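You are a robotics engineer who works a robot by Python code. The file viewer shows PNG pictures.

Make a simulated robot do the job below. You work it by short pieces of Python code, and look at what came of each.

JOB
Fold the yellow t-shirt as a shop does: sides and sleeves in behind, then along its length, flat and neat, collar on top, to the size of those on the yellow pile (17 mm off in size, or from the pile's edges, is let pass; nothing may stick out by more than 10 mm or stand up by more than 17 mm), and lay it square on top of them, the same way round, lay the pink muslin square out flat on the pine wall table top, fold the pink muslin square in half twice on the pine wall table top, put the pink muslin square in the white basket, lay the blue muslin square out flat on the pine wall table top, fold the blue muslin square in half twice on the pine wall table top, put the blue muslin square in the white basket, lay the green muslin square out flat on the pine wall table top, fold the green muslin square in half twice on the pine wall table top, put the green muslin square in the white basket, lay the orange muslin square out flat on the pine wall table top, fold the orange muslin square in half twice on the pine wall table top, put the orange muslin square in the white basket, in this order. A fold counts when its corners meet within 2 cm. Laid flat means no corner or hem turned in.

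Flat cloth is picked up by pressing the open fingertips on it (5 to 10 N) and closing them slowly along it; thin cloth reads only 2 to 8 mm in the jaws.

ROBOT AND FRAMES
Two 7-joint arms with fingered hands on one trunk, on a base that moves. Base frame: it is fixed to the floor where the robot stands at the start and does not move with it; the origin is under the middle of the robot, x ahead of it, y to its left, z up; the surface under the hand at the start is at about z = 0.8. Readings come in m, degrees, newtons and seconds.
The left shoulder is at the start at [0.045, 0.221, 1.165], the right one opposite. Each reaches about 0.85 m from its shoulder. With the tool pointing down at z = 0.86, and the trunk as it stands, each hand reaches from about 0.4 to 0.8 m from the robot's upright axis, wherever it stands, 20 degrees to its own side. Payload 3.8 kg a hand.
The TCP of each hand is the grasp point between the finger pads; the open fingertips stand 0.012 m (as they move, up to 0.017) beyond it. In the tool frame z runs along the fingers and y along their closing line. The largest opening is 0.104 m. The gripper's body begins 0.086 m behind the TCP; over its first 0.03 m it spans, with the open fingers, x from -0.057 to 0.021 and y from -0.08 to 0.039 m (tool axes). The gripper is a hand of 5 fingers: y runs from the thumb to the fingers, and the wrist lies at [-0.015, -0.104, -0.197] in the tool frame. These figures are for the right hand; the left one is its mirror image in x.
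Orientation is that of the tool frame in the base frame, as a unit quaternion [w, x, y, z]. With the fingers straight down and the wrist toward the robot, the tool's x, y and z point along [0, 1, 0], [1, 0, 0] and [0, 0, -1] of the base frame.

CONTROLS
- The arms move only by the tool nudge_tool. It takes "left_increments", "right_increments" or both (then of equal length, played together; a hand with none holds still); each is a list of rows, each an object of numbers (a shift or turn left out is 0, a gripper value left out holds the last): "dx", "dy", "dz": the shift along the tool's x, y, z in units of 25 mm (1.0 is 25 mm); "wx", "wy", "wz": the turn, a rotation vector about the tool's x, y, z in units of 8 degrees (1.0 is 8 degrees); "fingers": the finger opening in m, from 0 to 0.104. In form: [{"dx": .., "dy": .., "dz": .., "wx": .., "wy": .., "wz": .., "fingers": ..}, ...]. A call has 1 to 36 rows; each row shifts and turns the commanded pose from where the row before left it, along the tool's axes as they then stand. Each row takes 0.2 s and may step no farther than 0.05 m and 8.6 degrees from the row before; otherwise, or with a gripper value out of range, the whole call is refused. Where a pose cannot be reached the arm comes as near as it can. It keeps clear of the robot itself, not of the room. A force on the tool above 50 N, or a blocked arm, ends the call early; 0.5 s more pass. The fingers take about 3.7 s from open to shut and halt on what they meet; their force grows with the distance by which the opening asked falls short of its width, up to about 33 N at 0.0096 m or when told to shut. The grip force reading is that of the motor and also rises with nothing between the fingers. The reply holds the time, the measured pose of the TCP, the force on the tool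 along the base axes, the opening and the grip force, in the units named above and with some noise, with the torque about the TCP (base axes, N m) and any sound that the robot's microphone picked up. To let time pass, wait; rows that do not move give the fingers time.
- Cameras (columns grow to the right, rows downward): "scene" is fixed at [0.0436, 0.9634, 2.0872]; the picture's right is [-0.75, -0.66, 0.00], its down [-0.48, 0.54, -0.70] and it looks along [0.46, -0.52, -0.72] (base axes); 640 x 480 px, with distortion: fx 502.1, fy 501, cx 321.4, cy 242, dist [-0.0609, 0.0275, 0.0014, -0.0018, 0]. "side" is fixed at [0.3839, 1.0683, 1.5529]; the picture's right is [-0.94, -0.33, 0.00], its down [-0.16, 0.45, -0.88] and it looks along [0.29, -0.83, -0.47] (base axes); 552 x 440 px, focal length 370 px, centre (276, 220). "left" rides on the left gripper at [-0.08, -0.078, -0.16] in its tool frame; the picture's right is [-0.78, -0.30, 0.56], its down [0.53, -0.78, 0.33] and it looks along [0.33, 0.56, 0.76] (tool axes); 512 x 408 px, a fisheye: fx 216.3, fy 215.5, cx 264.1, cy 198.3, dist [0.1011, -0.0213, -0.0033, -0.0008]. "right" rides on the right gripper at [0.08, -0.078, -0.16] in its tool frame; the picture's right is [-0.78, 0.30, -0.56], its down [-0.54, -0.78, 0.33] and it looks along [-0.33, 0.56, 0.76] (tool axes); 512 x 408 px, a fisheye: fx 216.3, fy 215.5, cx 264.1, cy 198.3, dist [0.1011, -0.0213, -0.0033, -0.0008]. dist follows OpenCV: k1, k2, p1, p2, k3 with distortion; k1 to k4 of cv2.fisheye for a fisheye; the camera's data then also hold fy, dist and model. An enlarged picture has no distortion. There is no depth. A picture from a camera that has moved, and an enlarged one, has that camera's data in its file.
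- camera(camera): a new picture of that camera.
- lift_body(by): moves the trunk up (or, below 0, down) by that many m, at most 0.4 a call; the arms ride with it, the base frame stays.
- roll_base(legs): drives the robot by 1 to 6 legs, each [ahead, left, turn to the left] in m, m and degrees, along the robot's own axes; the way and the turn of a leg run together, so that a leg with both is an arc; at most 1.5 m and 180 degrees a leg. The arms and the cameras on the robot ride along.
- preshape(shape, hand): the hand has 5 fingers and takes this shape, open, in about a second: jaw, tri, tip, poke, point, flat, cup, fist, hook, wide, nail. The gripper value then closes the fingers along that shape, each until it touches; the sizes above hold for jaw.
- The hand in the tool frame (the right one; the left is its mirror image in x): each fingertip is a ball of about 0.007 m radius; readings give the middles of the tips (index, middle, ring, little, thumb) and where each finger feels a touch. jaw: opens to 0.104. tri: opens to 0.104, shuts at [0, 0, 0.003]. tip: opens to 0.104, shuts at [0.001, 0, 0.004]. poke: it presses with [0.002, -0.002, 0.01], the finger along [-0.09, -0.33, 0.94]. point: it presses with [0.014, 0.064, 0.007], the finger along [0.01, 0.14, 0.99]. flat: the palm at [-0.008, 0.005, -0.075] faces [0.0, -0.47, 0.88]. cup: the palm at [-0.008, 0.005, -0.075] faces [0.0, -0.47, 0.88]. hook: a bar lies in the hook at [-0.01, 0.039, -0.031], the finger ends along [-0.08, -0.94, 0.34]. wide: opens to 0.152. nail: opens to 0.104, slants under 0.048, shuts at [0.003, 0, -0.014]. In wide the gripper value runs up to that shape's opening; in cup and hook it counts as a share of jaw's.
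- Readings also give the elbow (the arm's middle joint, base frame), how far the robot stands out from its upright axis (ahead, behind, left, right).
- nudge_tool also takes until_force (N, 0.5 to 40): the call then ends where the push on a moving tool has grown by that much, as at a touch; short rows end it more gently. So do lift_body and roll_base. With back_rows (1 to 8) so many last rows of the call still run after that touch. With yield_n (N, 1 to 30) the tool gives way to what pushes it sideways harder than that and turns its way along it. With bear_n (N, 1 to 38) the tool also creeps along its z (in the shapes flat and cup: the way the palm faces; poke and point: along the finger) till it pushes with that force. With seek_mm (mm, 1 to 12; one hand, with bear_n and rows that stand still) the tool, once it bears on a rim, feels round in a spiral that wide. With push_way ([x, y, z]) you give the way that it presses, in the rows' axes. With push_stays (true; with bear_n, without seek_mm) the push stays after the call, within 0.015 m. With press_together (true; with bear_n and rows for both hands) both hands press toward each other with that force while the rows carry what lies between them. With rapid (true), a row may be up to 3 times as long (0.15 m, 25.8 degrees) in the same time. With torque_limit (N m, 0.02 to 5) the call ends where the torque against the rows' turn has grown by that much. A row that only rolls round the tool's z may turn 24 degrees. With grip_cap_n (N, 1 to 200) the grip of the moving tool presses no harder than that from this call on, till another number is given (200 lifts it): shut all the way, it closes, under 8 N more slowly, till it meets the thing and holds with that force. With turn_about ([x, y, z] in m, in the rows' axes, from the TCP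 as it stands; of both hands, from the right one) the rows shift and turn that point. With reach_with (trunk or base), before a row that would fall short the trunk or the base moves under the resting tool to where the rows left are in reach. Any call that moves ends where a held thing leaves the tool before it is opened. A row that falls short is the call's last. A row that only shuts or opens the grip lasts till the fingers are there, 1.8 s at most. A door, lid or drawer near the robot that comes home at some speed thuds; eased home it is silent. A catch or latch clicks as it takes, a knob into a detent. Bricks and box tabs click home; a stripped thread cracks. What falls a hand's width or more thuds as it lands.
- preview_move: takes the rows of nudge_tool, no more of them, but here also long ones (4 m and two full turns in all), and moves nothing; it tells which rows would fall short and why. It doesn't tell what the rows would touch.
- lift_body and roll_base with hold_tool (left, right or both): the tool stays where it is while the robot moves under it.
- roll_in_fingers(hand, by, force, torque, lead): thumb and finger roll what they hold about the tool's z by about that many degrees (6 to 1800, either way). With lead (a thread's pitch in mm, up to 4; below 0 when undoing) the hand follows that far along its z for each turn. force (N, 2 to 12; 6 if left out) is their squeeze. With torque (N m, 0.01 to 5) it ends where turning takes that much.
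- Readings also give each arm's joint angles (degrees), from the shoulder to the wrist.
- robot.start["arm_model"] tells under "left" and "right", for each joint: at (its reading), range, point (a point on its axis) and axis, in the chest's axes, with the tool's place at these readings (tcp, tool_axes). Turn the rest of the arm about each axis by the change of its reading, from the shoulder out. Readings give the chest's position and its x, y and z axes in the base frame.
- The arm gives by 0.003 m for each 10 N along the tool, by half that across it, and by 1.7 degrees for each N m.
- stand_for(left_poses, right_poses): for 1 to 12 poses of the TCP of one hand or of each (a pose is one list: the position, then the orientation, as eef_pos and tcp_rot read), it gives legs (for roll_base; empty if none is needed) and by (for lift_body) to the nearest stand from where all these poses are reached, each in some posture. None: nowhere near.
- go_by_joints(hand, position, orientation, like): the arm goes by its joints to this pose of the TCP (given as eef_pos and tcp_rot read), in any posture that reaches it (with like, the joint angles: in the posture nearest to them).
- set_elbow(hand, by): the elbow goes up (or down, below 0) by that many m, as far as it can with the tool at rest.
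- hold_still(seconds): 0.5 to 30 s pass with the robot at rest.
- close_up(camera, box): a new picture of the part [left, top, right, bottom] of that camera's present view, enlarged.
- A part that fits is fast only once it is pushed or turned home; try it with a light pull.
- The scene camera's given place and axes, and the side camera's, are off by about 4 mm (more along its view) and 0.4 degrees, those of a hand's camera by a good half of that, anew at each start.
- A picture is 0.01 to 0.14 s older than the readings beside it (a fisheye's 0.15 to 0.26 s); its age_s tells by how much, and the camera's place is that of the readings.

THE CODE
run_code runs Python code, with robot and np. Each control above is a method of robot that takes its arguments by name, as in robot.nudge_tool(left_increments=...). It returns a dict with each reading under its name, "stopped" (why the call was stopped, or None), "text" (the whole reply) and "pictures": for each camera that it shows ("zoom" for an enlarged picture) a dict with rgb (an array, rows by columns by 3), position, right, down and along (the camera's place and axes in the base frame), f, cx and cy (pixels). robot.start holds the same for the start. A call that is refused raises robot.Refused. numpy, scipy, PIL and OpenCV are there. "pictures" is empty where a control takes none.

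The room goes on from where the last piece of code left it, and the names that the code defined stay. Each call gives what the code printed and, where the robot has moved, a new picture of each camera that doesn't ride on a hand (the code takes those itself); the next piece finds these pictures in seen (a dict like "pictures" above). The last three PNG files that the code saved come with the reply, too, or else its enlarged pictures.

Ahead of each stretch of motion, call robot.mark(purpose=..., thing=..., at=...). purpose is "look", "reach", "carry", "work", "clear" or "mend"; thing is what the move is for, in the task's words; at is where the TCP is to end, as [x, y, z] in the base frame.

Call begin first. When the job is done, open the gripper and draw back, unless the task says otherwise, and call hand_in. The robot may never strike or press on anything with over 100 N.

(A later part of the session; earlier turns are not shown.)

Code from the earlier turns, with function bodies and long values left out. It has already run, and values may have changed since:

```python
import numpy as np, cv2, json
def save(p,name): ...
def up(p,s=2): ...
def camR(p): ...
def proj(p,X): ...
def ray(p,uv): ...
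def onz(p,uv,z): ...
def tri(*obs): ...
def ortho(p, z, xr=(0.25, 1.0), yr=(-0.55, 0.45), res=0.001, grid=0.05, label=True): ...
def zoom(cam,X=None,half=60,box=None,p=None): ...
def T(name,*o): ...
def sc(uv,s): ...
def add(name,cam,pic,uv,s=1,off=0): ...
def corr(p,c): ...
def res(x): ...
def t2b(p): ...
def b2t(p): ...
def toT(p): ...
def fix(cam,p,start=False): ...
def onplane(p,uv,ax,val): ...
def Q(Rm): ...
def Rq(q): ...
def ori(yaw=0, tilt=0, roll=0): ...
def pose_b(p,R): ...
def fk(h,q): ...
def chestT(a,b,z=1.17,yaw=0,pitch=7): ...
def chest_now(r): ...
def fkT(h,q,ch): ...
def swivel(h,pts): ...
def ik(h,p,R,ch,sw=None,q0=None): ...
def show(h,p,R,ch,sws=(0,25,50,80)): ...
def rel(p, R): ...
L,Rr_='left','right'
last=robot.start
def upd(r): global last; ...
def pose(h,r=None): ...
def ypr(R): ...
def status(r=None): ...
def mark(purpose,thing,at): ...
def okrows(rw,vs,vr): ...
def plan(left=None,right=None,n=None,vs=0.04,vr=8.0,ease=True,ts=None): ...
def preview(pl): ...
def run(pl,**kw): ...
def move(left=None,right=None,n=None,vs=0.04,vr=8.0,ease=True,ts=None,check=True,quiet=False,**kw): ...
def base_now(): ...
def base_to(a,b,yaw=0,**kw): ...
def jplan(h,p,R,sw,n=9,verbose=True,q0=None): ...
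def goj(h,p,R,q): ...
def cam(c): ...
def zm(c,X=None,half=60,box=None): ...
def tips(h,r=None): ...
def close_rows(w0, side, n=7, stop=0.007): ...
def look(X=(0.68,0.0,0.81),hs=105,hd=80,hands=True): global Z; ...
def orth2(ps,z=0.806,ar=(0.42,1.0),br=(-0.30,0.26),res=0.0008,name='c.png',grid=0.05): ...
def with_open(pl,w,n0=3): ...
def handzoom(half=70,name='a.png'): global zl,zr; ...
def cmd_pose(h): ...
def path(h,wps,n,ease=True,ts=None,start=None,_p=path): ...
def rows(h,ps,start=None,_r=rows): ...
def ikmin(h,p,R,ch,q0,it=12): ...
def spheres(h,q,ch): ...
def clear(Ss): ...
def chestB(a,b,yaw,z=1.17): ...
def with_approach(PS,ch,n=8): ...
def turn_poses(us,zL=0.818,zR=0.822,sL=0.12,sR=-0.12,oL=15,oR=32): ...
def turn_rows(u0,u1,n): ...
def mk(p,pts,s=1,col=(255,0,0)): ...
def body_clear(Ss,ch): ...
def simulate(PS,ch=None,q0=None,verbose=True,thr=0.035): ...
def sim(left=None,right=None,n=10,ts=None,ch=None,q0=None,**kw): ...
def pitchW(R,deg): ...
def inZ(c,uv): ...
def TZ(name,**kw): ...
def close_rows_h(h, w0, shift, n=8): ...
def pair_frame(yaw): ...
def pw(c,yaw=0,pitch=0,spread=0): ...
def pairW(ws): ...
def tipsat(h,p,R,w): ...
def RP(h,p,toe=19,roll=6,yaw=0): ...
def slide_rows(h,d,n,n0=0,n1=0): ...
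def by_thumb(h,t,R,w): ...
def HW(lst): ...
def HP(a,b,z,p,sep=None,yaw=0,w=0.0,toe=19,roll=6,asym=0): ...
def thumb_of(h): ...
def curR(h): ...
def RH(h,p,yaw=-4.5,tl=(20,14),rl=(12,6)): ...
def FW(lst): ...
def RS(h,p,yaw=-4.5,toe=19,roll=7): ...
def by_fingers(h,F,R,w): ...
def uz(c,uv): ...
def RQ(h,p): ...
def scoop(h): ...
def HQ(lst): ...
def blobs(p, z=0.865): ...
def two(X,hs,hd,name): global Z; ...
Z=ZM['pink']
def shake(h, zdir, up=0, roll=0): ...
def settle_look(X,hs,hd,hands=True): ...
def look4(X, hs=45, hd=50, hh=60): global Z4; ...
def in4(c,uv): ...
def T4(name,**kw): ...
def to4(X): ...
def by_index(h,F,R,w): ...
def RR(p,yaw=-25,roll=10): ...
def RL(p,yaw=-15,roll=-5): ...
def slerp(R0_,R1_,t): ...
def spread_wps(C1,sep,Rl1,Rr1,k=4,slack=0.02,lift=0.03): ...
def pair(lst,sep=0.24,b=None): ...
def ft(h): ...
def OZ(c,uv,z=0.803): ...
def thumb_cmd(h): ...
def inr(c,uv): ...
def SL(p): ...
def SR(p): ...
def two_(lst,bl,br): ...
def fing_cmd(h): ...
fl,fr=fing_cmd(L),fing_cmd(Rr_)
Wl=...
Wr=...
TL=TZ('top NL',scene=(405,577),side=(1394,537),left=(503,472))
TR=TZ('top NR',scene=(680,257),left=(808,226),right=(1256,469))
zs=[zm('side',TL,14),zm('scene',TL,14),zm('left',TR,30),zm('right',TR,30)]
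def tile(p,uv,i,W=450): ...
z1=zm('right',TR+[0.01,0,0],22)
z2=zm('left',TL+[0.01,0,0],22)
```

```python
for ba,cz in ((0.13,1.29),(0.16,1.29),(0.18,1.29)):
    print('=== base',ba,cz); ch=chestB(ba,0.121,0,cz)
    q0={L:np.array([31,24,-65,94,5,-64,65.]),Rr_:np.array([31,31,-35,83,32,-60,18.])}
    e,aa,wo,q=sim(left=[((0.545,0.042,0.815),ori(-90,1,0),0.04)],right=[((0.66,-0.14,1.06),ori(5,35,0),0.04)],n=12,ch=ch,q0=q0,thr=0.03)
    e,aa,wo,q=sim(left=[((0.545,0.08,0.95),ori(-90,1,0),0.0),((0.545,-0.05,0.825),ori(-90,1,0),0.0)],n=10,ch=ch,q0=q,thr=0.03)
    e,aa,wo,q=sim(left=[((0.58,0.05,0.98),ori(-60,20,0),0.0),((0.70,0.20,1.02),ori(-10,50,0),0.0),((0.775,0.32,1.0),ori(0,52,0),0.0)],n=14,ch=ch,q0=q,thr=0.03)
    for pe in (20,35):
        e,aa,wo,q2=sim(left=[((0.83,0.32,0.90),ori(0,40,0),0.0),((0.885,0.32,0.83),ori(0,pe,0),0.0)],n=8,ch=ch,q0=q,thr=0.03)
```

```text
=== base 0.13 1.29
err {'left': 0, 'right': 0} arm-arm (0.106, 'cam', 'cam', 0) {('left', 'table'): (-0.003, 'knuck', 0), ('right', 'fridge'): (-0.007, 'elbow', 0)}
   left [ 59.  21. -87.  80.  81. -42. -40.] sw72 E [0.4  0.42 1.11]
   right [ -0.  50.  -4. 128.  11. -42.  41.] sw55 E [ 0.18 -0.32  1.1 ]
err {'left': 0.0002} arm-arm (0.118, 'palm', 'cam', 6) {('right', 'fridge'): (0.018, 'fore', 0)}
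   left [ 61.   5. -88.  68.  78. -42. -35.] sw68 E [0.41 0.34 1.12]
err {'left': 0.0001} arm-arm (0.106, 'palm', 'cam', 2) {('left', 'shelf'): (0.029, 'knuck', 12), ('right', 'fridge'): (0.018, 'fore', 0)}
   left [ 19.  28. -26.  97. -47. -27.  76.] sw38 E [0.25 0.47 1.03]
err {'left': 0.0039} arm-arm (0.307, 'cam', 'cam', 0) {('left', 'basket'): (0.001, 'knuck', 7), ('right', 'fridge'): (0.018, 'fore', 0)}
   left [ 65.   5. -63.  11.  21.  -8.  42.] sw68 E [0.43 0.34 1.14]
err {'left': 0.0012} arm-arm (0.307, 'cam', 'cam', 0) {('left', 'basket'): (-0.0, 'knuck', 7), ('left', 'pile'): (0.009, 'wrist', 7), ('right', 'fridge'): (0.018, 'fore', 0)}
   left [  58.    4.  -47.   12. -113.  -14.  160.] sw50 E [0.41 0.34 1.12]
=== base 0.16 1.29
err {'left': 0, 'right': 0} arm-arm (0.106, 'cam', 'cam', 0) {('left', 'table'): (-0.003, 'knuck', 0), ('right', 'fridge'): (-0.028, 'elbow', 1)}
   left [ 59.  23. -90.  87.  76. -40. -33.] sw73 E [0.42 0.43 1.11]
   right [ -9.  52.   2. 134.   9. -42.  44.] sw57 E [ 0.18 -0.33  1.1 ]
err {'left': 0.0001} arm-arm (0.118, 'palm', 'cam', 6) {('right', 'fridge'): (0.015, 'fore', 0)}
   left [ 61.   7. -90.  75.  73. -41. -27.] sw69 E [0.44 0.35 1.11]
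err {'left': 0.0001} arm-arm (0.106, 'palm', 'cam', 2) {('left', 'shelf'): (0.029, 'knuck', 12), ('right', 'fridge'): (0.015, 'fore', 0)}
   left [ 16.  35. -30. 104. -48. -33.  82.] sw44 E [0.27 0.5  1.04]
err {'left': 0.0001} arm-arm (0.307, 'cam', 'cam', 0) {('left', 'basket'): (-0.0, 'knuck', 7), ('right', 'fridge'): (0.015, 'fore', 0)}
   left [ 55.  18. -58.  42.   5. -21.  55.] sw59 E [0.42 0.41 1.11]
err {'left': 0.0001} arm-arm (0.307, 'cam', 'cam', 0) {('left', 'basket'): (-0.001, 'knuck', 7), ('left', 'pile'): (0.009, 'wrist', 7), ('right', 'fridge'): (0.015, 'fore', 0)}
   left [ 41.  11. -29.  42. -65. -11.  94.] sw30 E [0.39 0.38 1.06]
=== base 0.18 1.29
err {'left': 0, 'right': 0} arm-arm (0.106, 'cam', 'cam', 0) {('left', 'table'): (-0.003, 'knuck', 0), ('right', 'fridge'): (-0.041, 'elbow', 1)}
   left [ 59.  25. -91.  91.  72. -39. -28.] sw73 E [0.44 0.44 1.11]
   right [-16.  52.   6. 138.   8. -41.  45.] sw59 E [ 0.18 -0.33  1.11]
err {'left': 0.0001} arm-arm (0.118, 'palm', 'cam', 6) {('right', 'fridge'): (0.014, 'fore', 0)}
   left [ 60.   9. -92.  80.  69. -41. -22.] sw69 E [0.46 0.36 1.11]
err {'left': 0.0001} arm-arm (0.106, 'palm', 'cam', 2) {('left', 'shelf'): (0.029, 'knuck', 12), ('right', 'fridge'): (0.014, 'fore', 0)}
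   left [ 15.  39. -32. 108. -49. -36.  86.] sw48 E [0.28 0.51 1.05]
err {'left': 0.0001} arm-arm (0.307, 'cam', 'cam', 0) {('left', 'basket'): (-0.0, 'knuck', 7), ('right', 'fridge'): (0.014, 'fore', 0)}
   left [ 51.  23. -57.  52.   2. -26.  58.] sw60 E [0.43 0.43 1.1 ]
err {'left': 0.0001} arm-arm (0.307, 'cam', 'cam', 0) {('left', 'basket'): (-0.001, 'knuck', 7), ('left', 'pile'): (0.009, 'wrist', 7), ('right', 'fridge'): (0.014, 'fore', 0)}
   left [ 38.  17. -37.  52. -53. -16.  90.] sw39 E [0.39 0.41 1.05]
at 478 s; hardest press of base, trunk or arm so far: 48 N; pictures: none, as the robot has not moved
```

```python
dB=np.array([0.145+0.057,0.19-0.121,0])
Wl=[(np.array([0.44,0.10,0.89]),ori(-45,0,0),0.042),(np.array([0.545,0.042,0.875])-dB,ori(-90,1,0),0.042)]
Wr=[((0.50,-0.11,1.02),ori(5,12,0),0.042),(np.array([0.70,-0.06,1.225])-dB,ori(0,30,0),0.042)]
e,aa,wo,q=sim(left=Wl,right=Wr,n=14,thr=0.03)
for t in (0.5,1.0):
    c=chestB(-0.057+dB[0]*t,0.121+dB[1]*t,0,1.29)
    print({h:{k:v for k,v in clear(spheres(h,q[h],c)).items() if v[0]<0.05} for h in (L,Rr_)})
ch=chestB(0.145,0.19,0,1.29)
e,aa,wo,q=sim(left=[((0.545,0.042,0.815),ori(-90,1,0),0.04)],n=4,ch=ch,q0=q,thr=0.03)
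e,aa,wo,q=sim(left=[((0.545,0.08,0.95),ori(-90,1,0),0.0),((0.545,-0.05,0.825),ori(-90,1,0),0.0)],n=10,ch=ch,q0=q,thr=0.03)
e,aa,wo,q=sim(left=[((0.58,0.05,0.98),ori(-60,20,0),0.0),((0.70,0.20,1.02),ori(-10,50,0),0.0),((0.775,0.32,1.0),ori(0,52,0),0.0)],n=14,ch=ch,q0=q,thr=0.03)
e,aa,wo,q2=sim(left=[((0.83,0.32,0.90),ori(0,40,0),0.0),((0.885,0.32,0.83),ori(0,22,0),0.0)],n=8,ch=ch,q0=q,thr=0.03)
print(preview(plan(left=Wl,right=Wr,n=14))[:300])
```

```text
err {'left': 0, 'right': 0} arm-arm (0.058, 'cam', 'cam', 0) {}
   left [ 47.   8. -69.  76.  66. -57. -36.] sw51 E [0.18 0.35 1.09]
   right [ 38.  46. -16. 122.  28. -75.  34.] sw47 E [ 0.11 -0.31  1.14]
{'left': {}, 'right': {'fridge': (0.049, 'elbow')}}
{'left': {}, 'right': {'fridge': (-0.014, 'elbow')}}
err {'left': 0.0001} arm-arm (0.216, 'wrist', 'cam', 0) {('right', 'fridge'): (-0.014, 'elbow', 0)}
   left [ 47.   7. -71.  74.  62. -52. -39.] sw48 E [0.38 0.42 1.07]
err {'left': 0.0001} arm-arm (0.135, 'wrist', 'cam', 6) {('right', 'fridge'): (-0.014, 'elbow', 0)}
   left [ 51. -10. -72.  55.  61. -50. -38.] sw44 E [0.39 0.33 1.09]
err {'left': 0.0001} arm-arm (0.149, 'wrist', 'cam', 2) {('left', 'shelf'): (0.029, 'knuck', 12), ('right', 'fridge'): (-0.014, 'elbow', 0)}
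   left [ 13.   7. -18.  99. -48. -23.  54.] sw10 E [0.24 0.44 1.  ]
err {'left': 0.0002} arm-arm (0.29, 'cam', 'cam', 0) {('left', 'basket'): (-0.0, 'knuck', 7), ('right', 'fridge'): (-0.014, 'elbow', 0)}
   left [ 54.  -0. -28.  27. -21. -17.  47.] sw23 E [0.42 0.39 1.1 ]
every row is in reach
at 478 s; hardest press of base, trunk or arm so far: 48 N; pictures: scene, side
```

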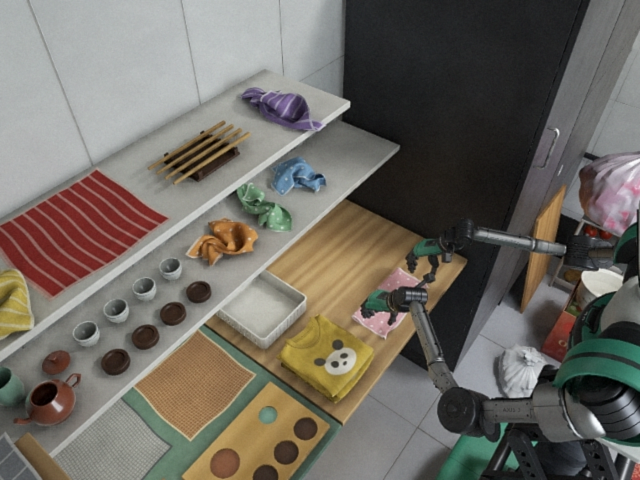

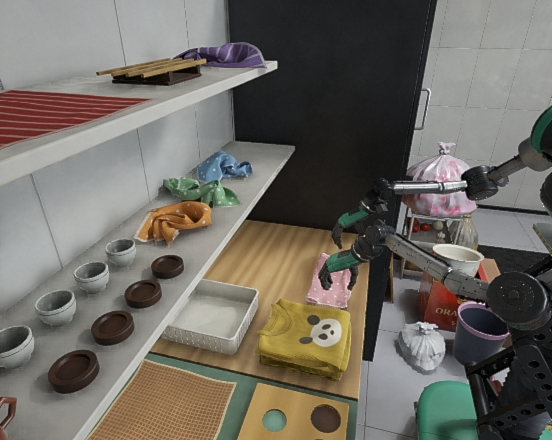

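```python
for P,R_ in (((0.72,-0.02,1.225),ori(-15,30,0)),((0.72,-0.03,1.225),ori(-25,30,0)),((0.72,-0.03,1.225),ori(-15,30,-10))):
    Wr=[((0.51,-0.10,1.02),slerp(cmd_pose(Rr_)[1],R_,0.45),0.042),(np.array(P)-dB,R_,0.042)]
    e,aa,wo,q=sim(left=Wl,right=Wr,n=14,thr=0.03)
    print({h:{k:v for k,v in clear(spheres(h,q[h],ch)).items() if v[0]<0.08} for h in (L,Rr_)})
    e,aa,wo,q=sim(left=[((0.545,0.08,0.95),ori(-90,1,0),0.0),((0.545,-0.05,0.825),ori(-90,1,0),0.0)],n=10,ch=ch,q0=q,thr=0.03,verbose=False); print(aa)
```

```text
err {'left': 0, 'right': 0} arm-arm (0.056, 'cam', 'cam', 0) {}
   left [ 47.   8. -69.  76.  66. -57. -36.] sw51 E [0.18 0.35 1.09]
   right [ 47.  32. -29. 116.   5. -91.  44.] sw42 E [ 0.16 -0.24  1.13]
{'left': {'table': (0.054, 'knuck')}, 'right': {'fridge': (0.046, 'elbow'), 'shelf': (0.056, 'knuck')}}
(0.098, 'wrist', 'cam', 4)
err {'left': 0, 'right': 0} arm-arm (0.054, 'cam', 'cam', 0) {}
   left [ 47.   8. -69.  76.  66. -57. -36.] sw51 E [0.18 0.35 1.09]
   right [ 50.  29. -32. 114.  -4. -98.  48.] sw42 E [ 0.17 -0.23  1.14]
{'left': {'table': (0.054, 'knuck')}, 'right': {'fridge': (0.061, 'elbow'), 'shelf': (0.058, 'knuck')}}
(0.102, 'wrist', 'cam', 4)
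err {'left': 0, 'right': 0} arm-arm (0.053, 'cam', 'cam', 0) {}
   left [ 47.   8. -69.  76.  66. -57. -36.] sw51 E [0.18 0.35 1.09]
   right [ 50.  33. -32. 115.   3. -94.  37.] sw45 E [ 0.17 -0.24  1.14]
{'left': {'table': (0.054, 'knuck')}, 'right': {'fridge': (0.044, 'elbow'), 'shelf': (0.06, 'knuck')}}
(0.085, 'wrist', 'cam', 5)
at 478 s; hardest press of base, trunk or arm so far: 48 N; pictures: none, as the robot has not moved
```

```python
R_=ori(-25,30,0)
Wr=[((0.51,-0.10,1.02),slerp(cmd_pose(Rr_)[1],R_,0.45),0.042),(np.array((0.72,-0.03,1.225))-dB,R_,0.042)]
mark('reach','pink muslin square',(0.545,0.042,0.815))
r=move(left=Wl,right=Wr,n=14)
E=np.array(b2t(np.array(last['right_elbow']))) ; print(E+dB)
if (E+dB)[1]>-0.19 and not r['stopped']:
    r=base_to(0.145,0.19,0)
    look(np.array([0.54,0.04,0.81]),70,65)
    orth2([Z['scene'],Z['side'],Z['left']],0.806,(0.42,0.68),(-0.14,0.22),0.0006,grid=0.05)
```

```text
t 481.4 base [-0.057  0.121] -0.05 chest z 1.293
  left [ 0.3418 -0.0262  0.875 ] ytr [-90.2   1.    0.4] w 0.0423 g 0.0 F [ 0.3 -0.   0.2] E [0.18 0.36 1.09] sw51 [ 47   8 -70  77  66 -57 -36]
  right [ 0.5175 -0.0974  1.2244] ytr [-24.6  30.1  -0. ] w 0.0416 g 0.0 F [ 0.3 -0.5  0.2] E [ 0.17 -0.23  1.14] sw42 [ 50  29 -32 114  -4 -98  48]
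[ 0.3762 -0.159   1.1361]
t 484.1 base [0.145 0.185] 0.05 chest z 1.292
  left [0.5439 0.0404 0.8749] ytr [-90.3   1.2   0.3] w 0.0423 g 0.0 F [ 0.2 -0.2  0.3] E [0.38 0.42 1.09] sw51 [ 47   8 -70  77  66 -57 -36]
  right [ 0.7195 -0.0309  1.224 ] ytr [-24.7  30.   -0.1] w 0.0416 g 0.0 F [ 0.4 -0.3  0.1] E [ 0.37 -0.16  1.14] sw42 [ 50  29 -32 114  -4 -98  48]
at 484 s; hardest press of base, trunk or arm so far: 48 N; pictures: scene, side, a.png, b.png, c.png
```

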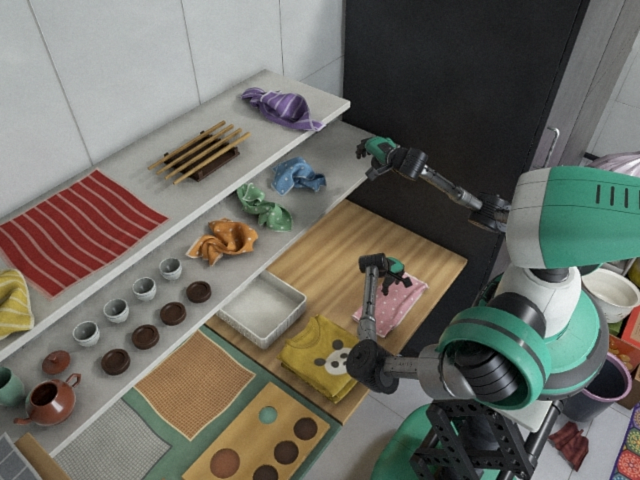

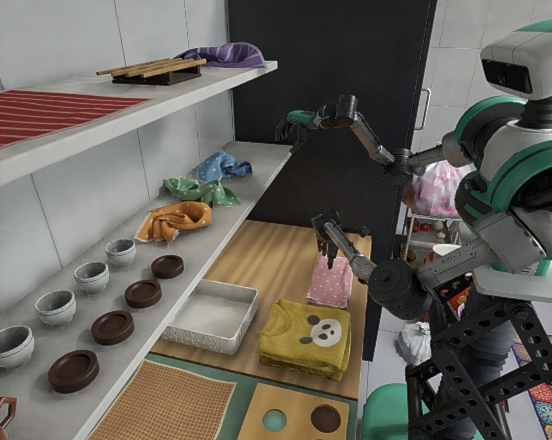

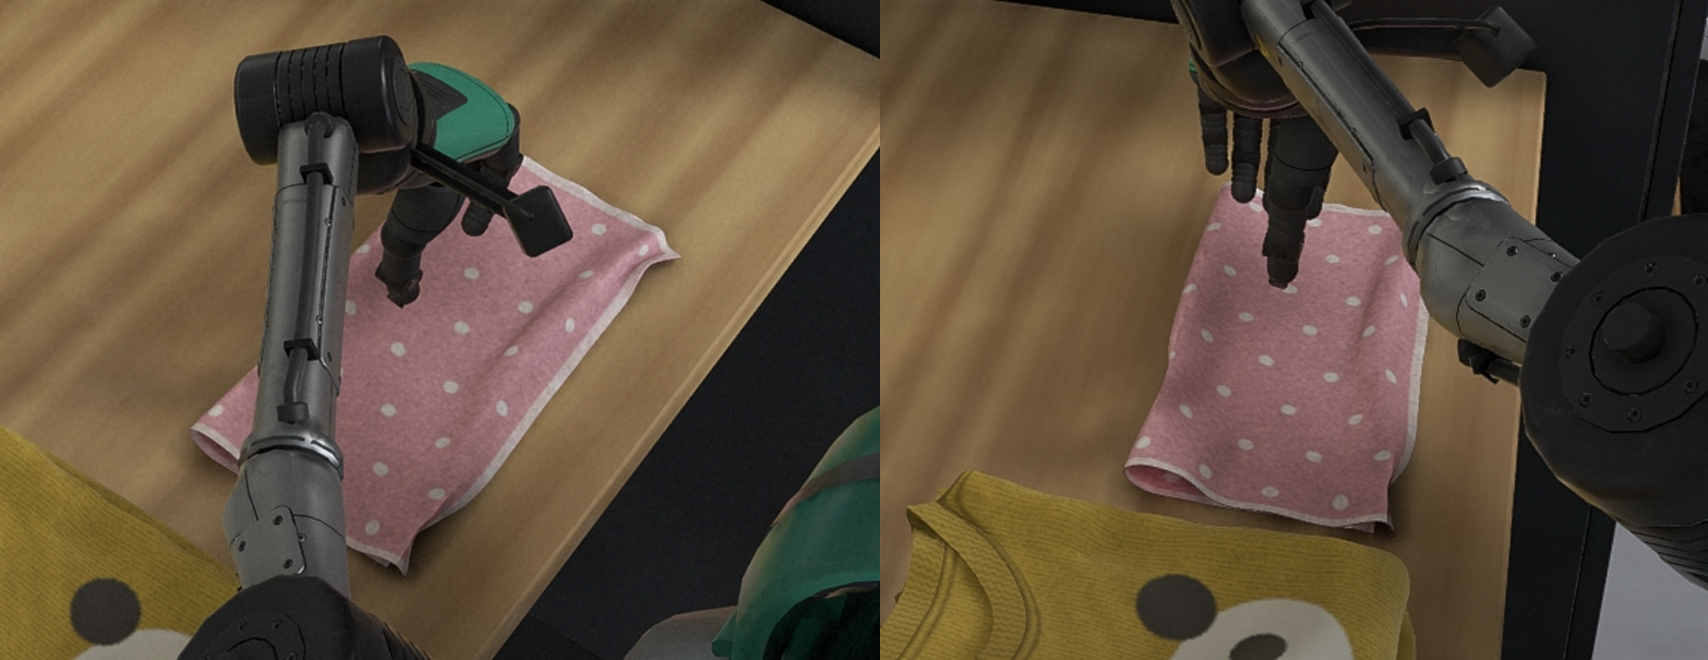

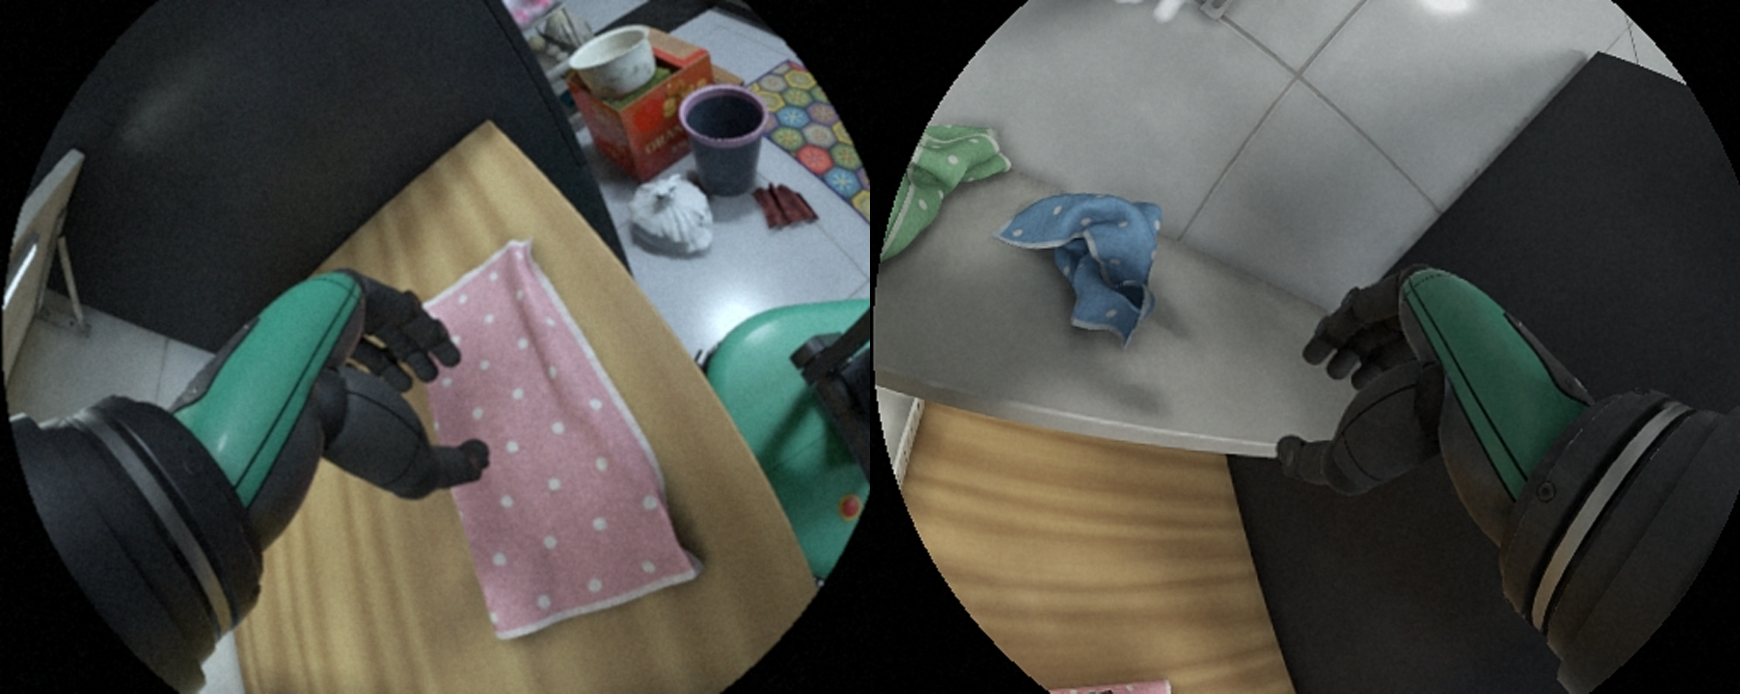

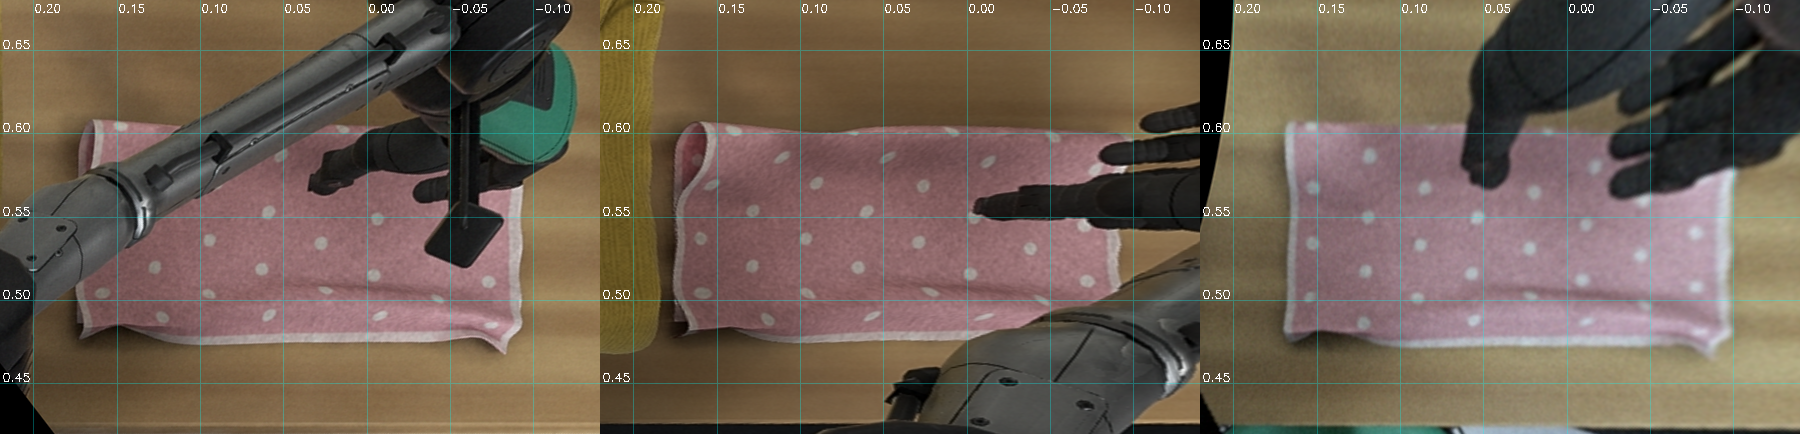

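```python
R2=ori(-91,1.0,0); w0=0.050
def F_(h): return np.array(last[h+'_force'])
f0=F_(L)[2]
r=move(left=[((0.536,0.0375,0.825),R2,w0),((0.536,0.0375,0.8105),R2,w0)],n=7)
if F_(L)[2]-f0<2.5:
    r=move(left=[((0.536,0.0375,0.805),R2,w0)],n=2,ease=False,until_force=4)
print(tips(L))
if F_(L)[2]-f0>2.0:
    r=upd(robot.nudge_tool(left_increments=[{'fingers':w0}]+close_rows(w0,0,n=11),bear_n=6.5,grip_cap_n=14)); status(); ft(L)
look(np.array([0.54,0.04,0.81]),70,65)
orth2([Z['scene'],Z['side'],Z['left']],0.806,(0.42,0.68),(-0.14,0.22),0.0006,grid=0.05)
```

```text
t 485.8 base [0.145 0.185] 0.05 chest z 1.292
  left [0.5353 0.0365 0.8121] ytr [-90.8   1.2   0.3] w 0.0497 g 0.2 F [-0.  -0.3  4.2] E [0.36 0.41 1.08] sw49 [ 43   5 -71  67  66 -51 -44]
  right [ 0.7181 -0.0312  1.2248] ytr [-24.7  30.1  -0. ] w 0.0416 g 0.1 F [ 0.3 -0.5  0.2] E [ 0.37 -0.16  1.14] sw42 [ 50  29 -32 114  -4 -98  48]
[[0.5289 0.0046 0.8087]
 [0.546  0.0043 0.809 ]
 [0.5626 0.0035 0.8127]
 [0.5781 0.0015 0.8244]
 [0.5366 0.0688 0.809 ]]
t 490.6 base [0.145 0.185] 0.05 chest z 1.292
  left [0.5353 0.036  0.8111] ytr [-90.8   1.1  -0. ] w 0.0112 g 14.0 F [-0.2 -1.   5.8] E [0.36 0.4  1.08] sw49 [ 43   5 -71  67  67 -51 -44]
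  right [ 0.7181 -0.0314  1.2247] ytr [-24.7  30.1  -0. ] w 0.0416 g 0.1 F [ 0.2 -0.4  0.3] E [ 0.37 -0.16  1.14] sw42 [ 50  29 -32 114  -4 -98  48]
    left_width: 0.0112
    left_gripper_force: 14.0
    left_fingertips: [[-0.0058, 0.0111, 0.0037], [0.0109, 0.0111, 0.0012], [0.0286, 0.0094, 0.0009], [0.043, 0.0103, -0.0124], [-0.0017, -0.0026, 0.0]]
at 491 s; hardest press of base, trunk or arm so far: 48 N; pictures: scene, side, a.png, b.png, c.png
```

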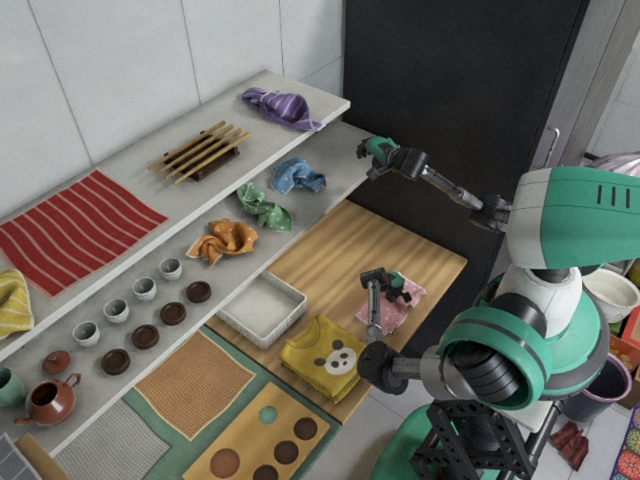

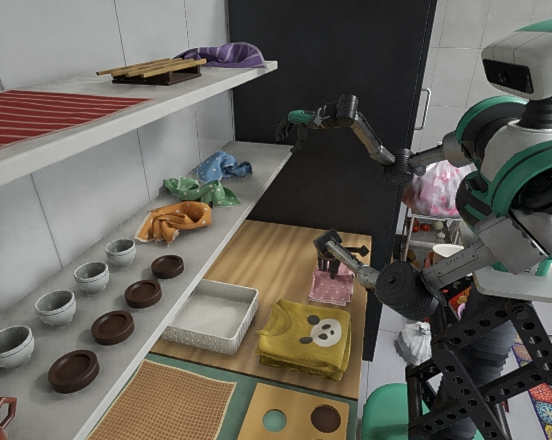

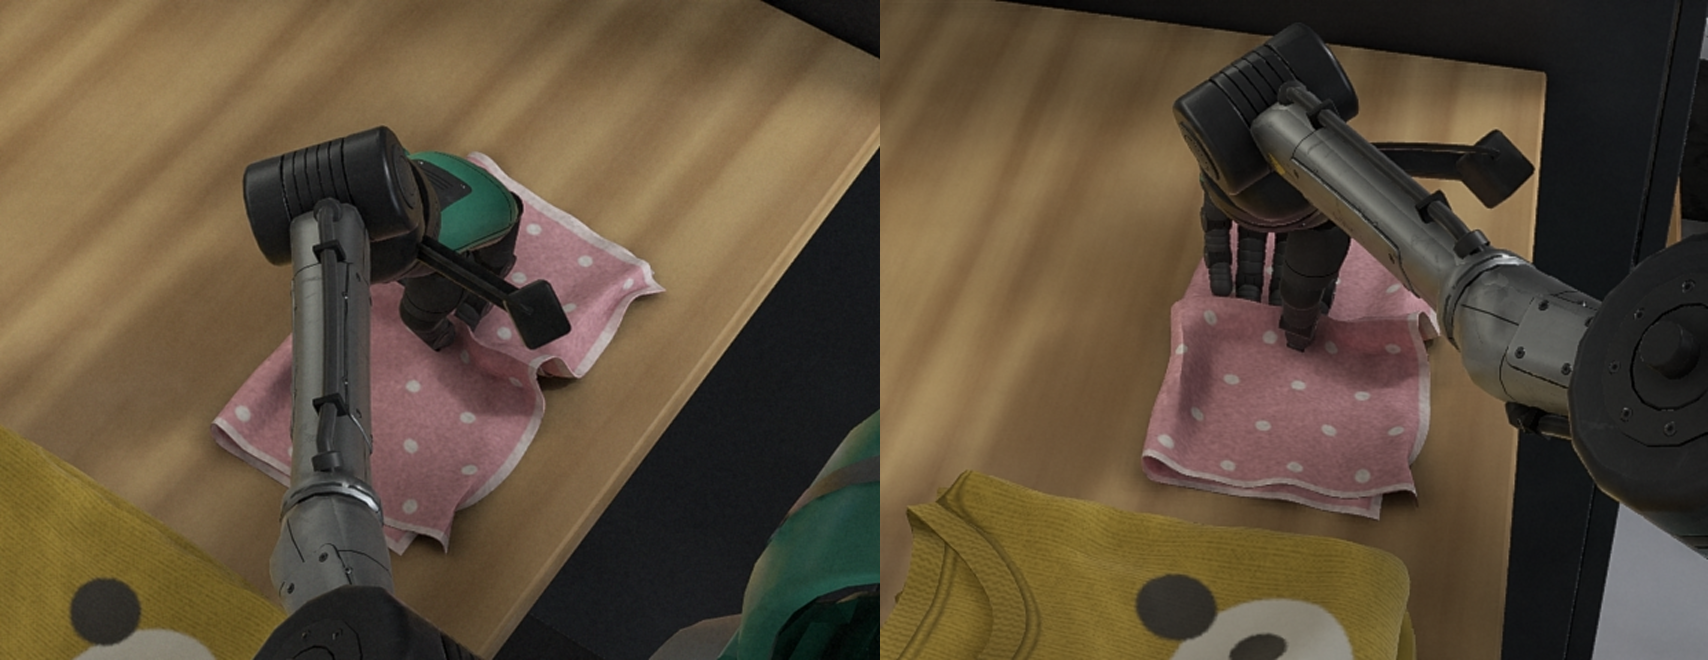

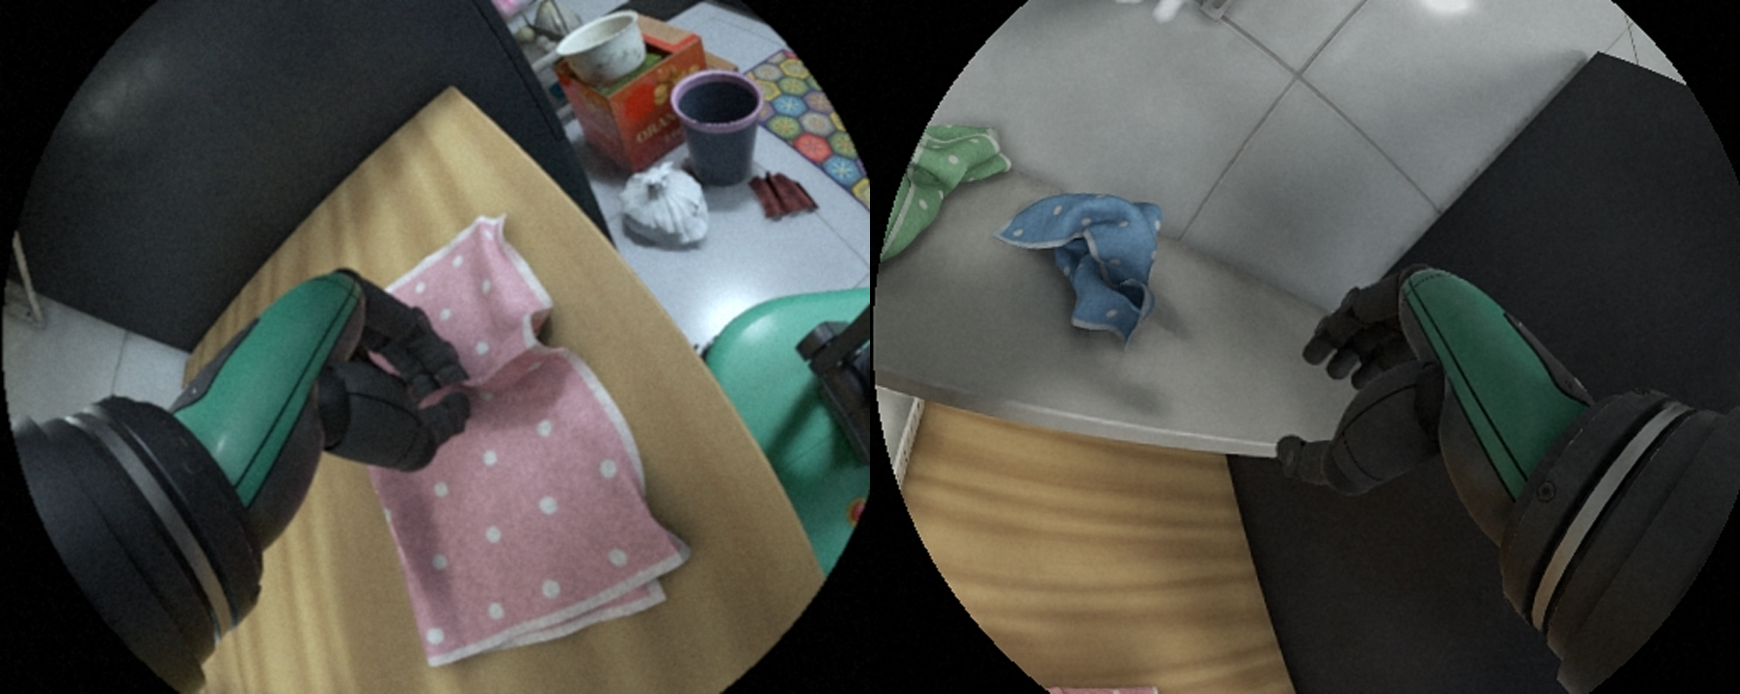

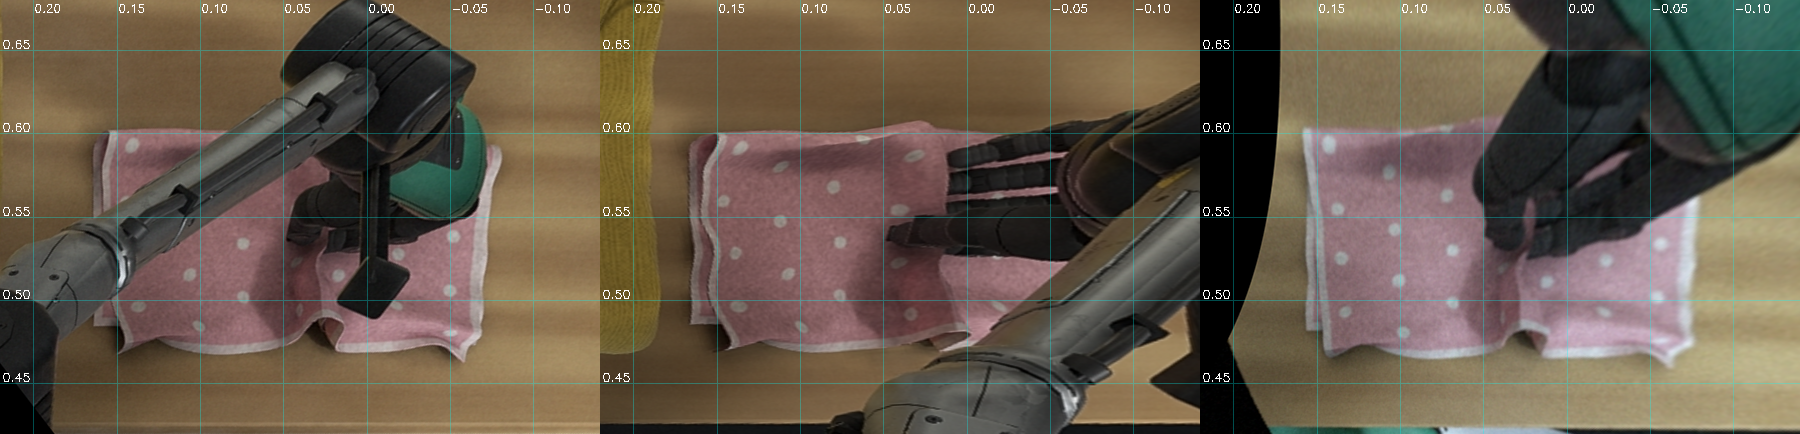

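```python
mark('work','pink muslin square',(0.535,-0.045,0.825))
r=move(left=[((0.535,0.038,0.87),R2,0),((0.535,0.065,0.942),R2,0)],n=10); ft(L)
look4(np.array([0.53,0.06,0.86]),45,40,90)
```

```text
t 493.1 base [0.145 0.185] 0.05 chest z 1.292
  left [0.5346 0.0658 0.9425] ytr [-91.3   0.9   0.1] w 0.0046 g 13.7 F [ 0.1 -0.2  0.2] E [0.39 0.46 1.11] sw52 [ 49  14 -66  90  67 -66 -30]
  right [ 0.7186 -0.0314  1.2245] ytr [-24.7  30.1  -0.2] w 0.0416 g 0.0 F [ 0.3 -0.4  0.3] E [ 0.37 -0.16  1.14] sw42 [ 50  29 -32 114  -4 -98  48]
    left_width: 0.0046
    left_gripper_force: 13.7
    left_fingertips: [[-0.0063, 0.0125, 0.0041], [0.0113, 0.009, 0.0033], [0.0273, 0.0055, 0.0005], [0.0428, 0.0073, -0.0117], [-0.0012, -0.0018, 0.0011]]
at 499 s; hardest press of base, trunk or arm so far: 48 N; pictures: scene, side, a.png, b.png
```

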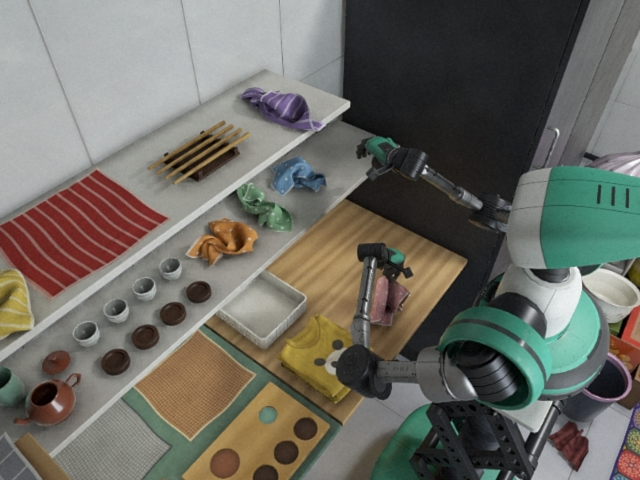

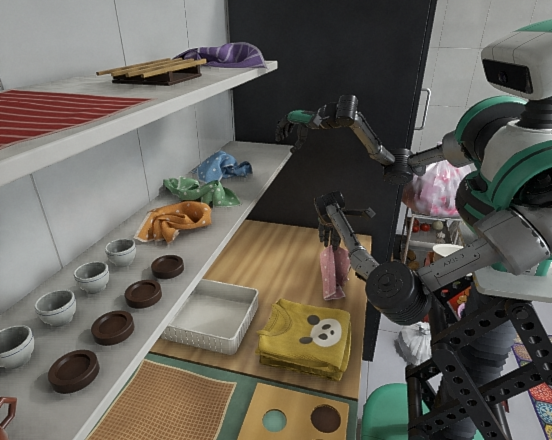

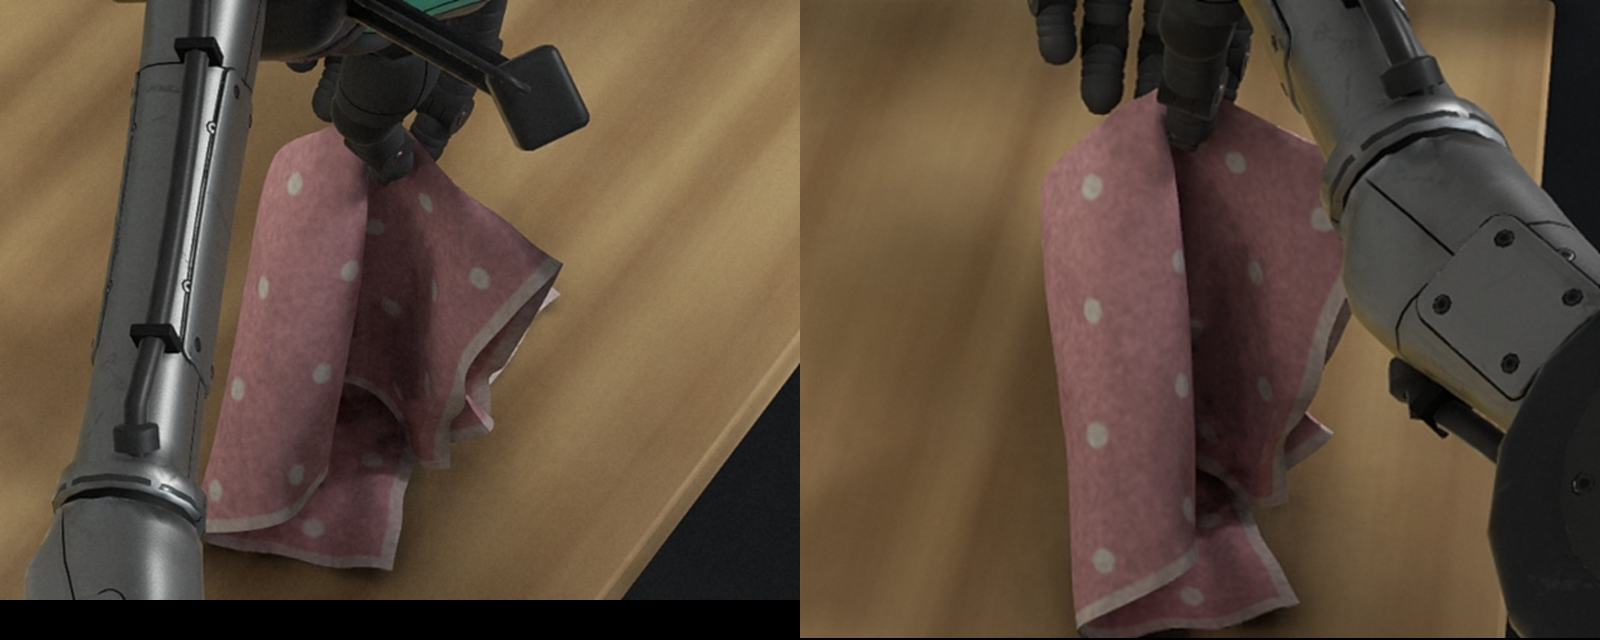

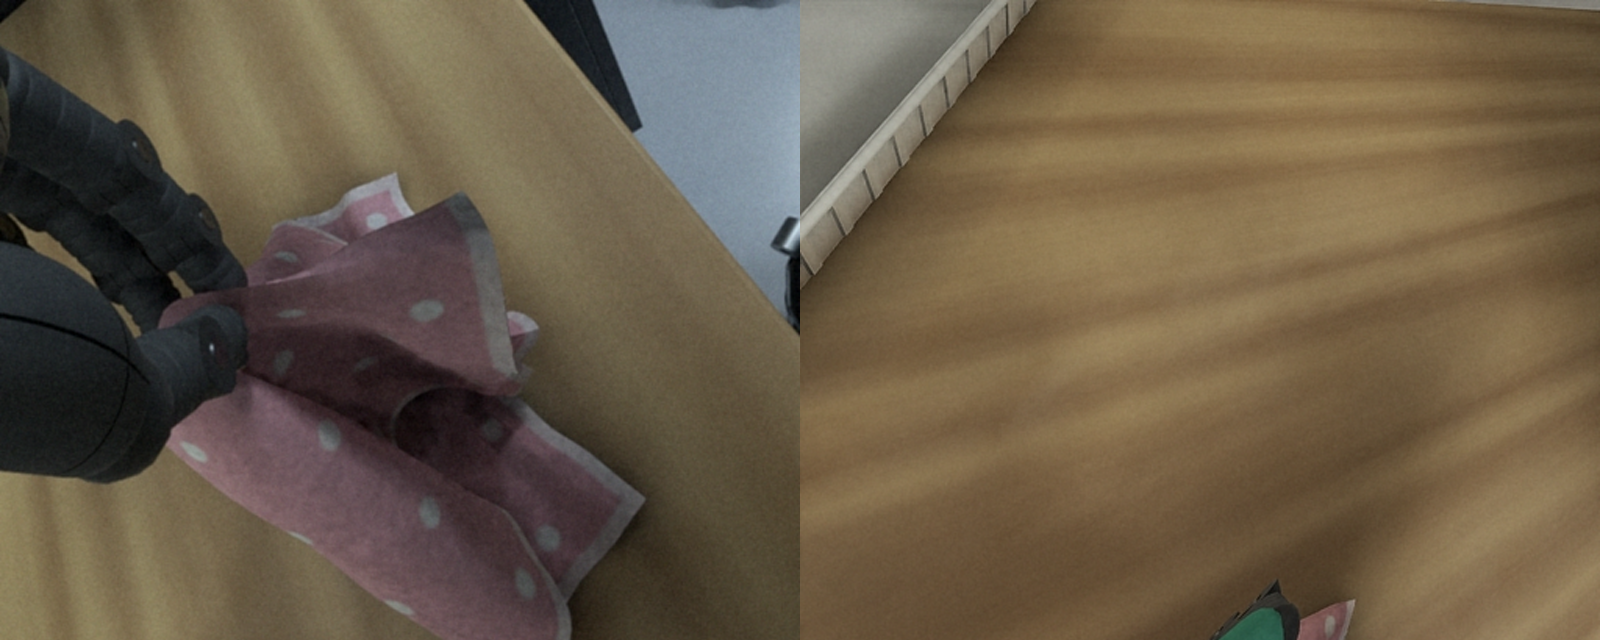

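```python
c1=T4('bottom L',scene=(392,570),side=(1299,605),left=(646,498))
c2=T4('bottom R',scene=(560,293),left=(397,173))
T4('top L',scene=(449,468),side=(1284,504),left=(528,383))
T4('top R?',scene=(494,428),side=(1334,433),left=(539,327))
for nm,uv in (('L side hem',(560,600)),('L near hem',(520,400)),('R side hem',(275,225)),('R near',(413,213))):
    p,px=in4('left',uv); print(nm,onz(p,px,0.803).round(3))
```

```text
bottom L [0.4873 0.1198 0.8034] [array([5.1, 0.3]), array([1.6, 1.4]), array([-4. ,  3.9])]
bottom R [ 0.5008 -0.0173  0.8106] [array([ 6.3, -0.8]), array([-1.3,  4.3])]
top L [0.4968 0.0734 0.8053] [array([-2.7, -0.9]), array([1.6, 0.6]), array([ 0.5, -1.3])]
top R? [0.4836 0.0671 0.8317] [array([1.4, 1.1]), array([2.5, 0.3]), array([-3.2,  1.8])]
L side hem [0.523 0.134 0.803]
L near hem [0.503 0.077 0.803]
R side hem [ 0.557 -0.036  0.803]
R near [ 0.502 -0.004  0.803]
at 499 s; hardest press of base, trunk or arm so far: 48 N; pictures: none, as the robot has not moved
```

```python
mark('mend','pink muslin square',(0.68,0.055,0.835))
W=[((0.59,0.062,0.945),ori(-80,1,0),0),((0.655,0.056,0.895),ori(-62,2,0),0),((0.685,0.055,0.835),ori(-50,3,0),0)]
e,aa,wo,q=sim(left=W,n=10,thr=0.03)
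r=move(left=W,n=10); ft(L)
look(np.array([0.58,0.05,0.82]),75,70)
```

```text
err {'left': 0} arm-arm (0.125, 'wrist', 'cam', 2) {}
   left [ 49.  -3. -64.  48.  46. -40.  -7.] sw46 E [0.39 0.37 1.11]
t 502.9 base [0.145 0.185] 0.05 chest z 1.293
  left [0.685  0.0555 0.8347] ytr [-50.2   3.   -0.2] w 0.0028 g 13.7 F [ 0.2 -0.1  0.5] E [0.39 0.37 1.11] sw50 [ 50  -2 -66  48  48 -39  -6]
  right [ 0.7187 -0.0312  1.2242] ytr [-24.7  30.1  -0.2] w 0.0416 g 0.1 F [ 0.2 -0.4  0.2] E [ 0.37 -0.16  1.14] sw42 [ 50  29 -32 114  -4 -98  48]
    left_width: 0.0028
    left_gripper_force: 13.7
    left_fingertips: [[-0.0059, 0.0103, 0.0039], [0.0113, 0.009, 0.0033], [0.0277, 0.005, 0.0007], [0.0434, 0.0072, -0.0116], [-0.0012, -0.0018, 0.0011]]
at 505 s; hardest press of base, trunk or arm so far: 48 N; pictures: scene, side, a.png, b.png
```

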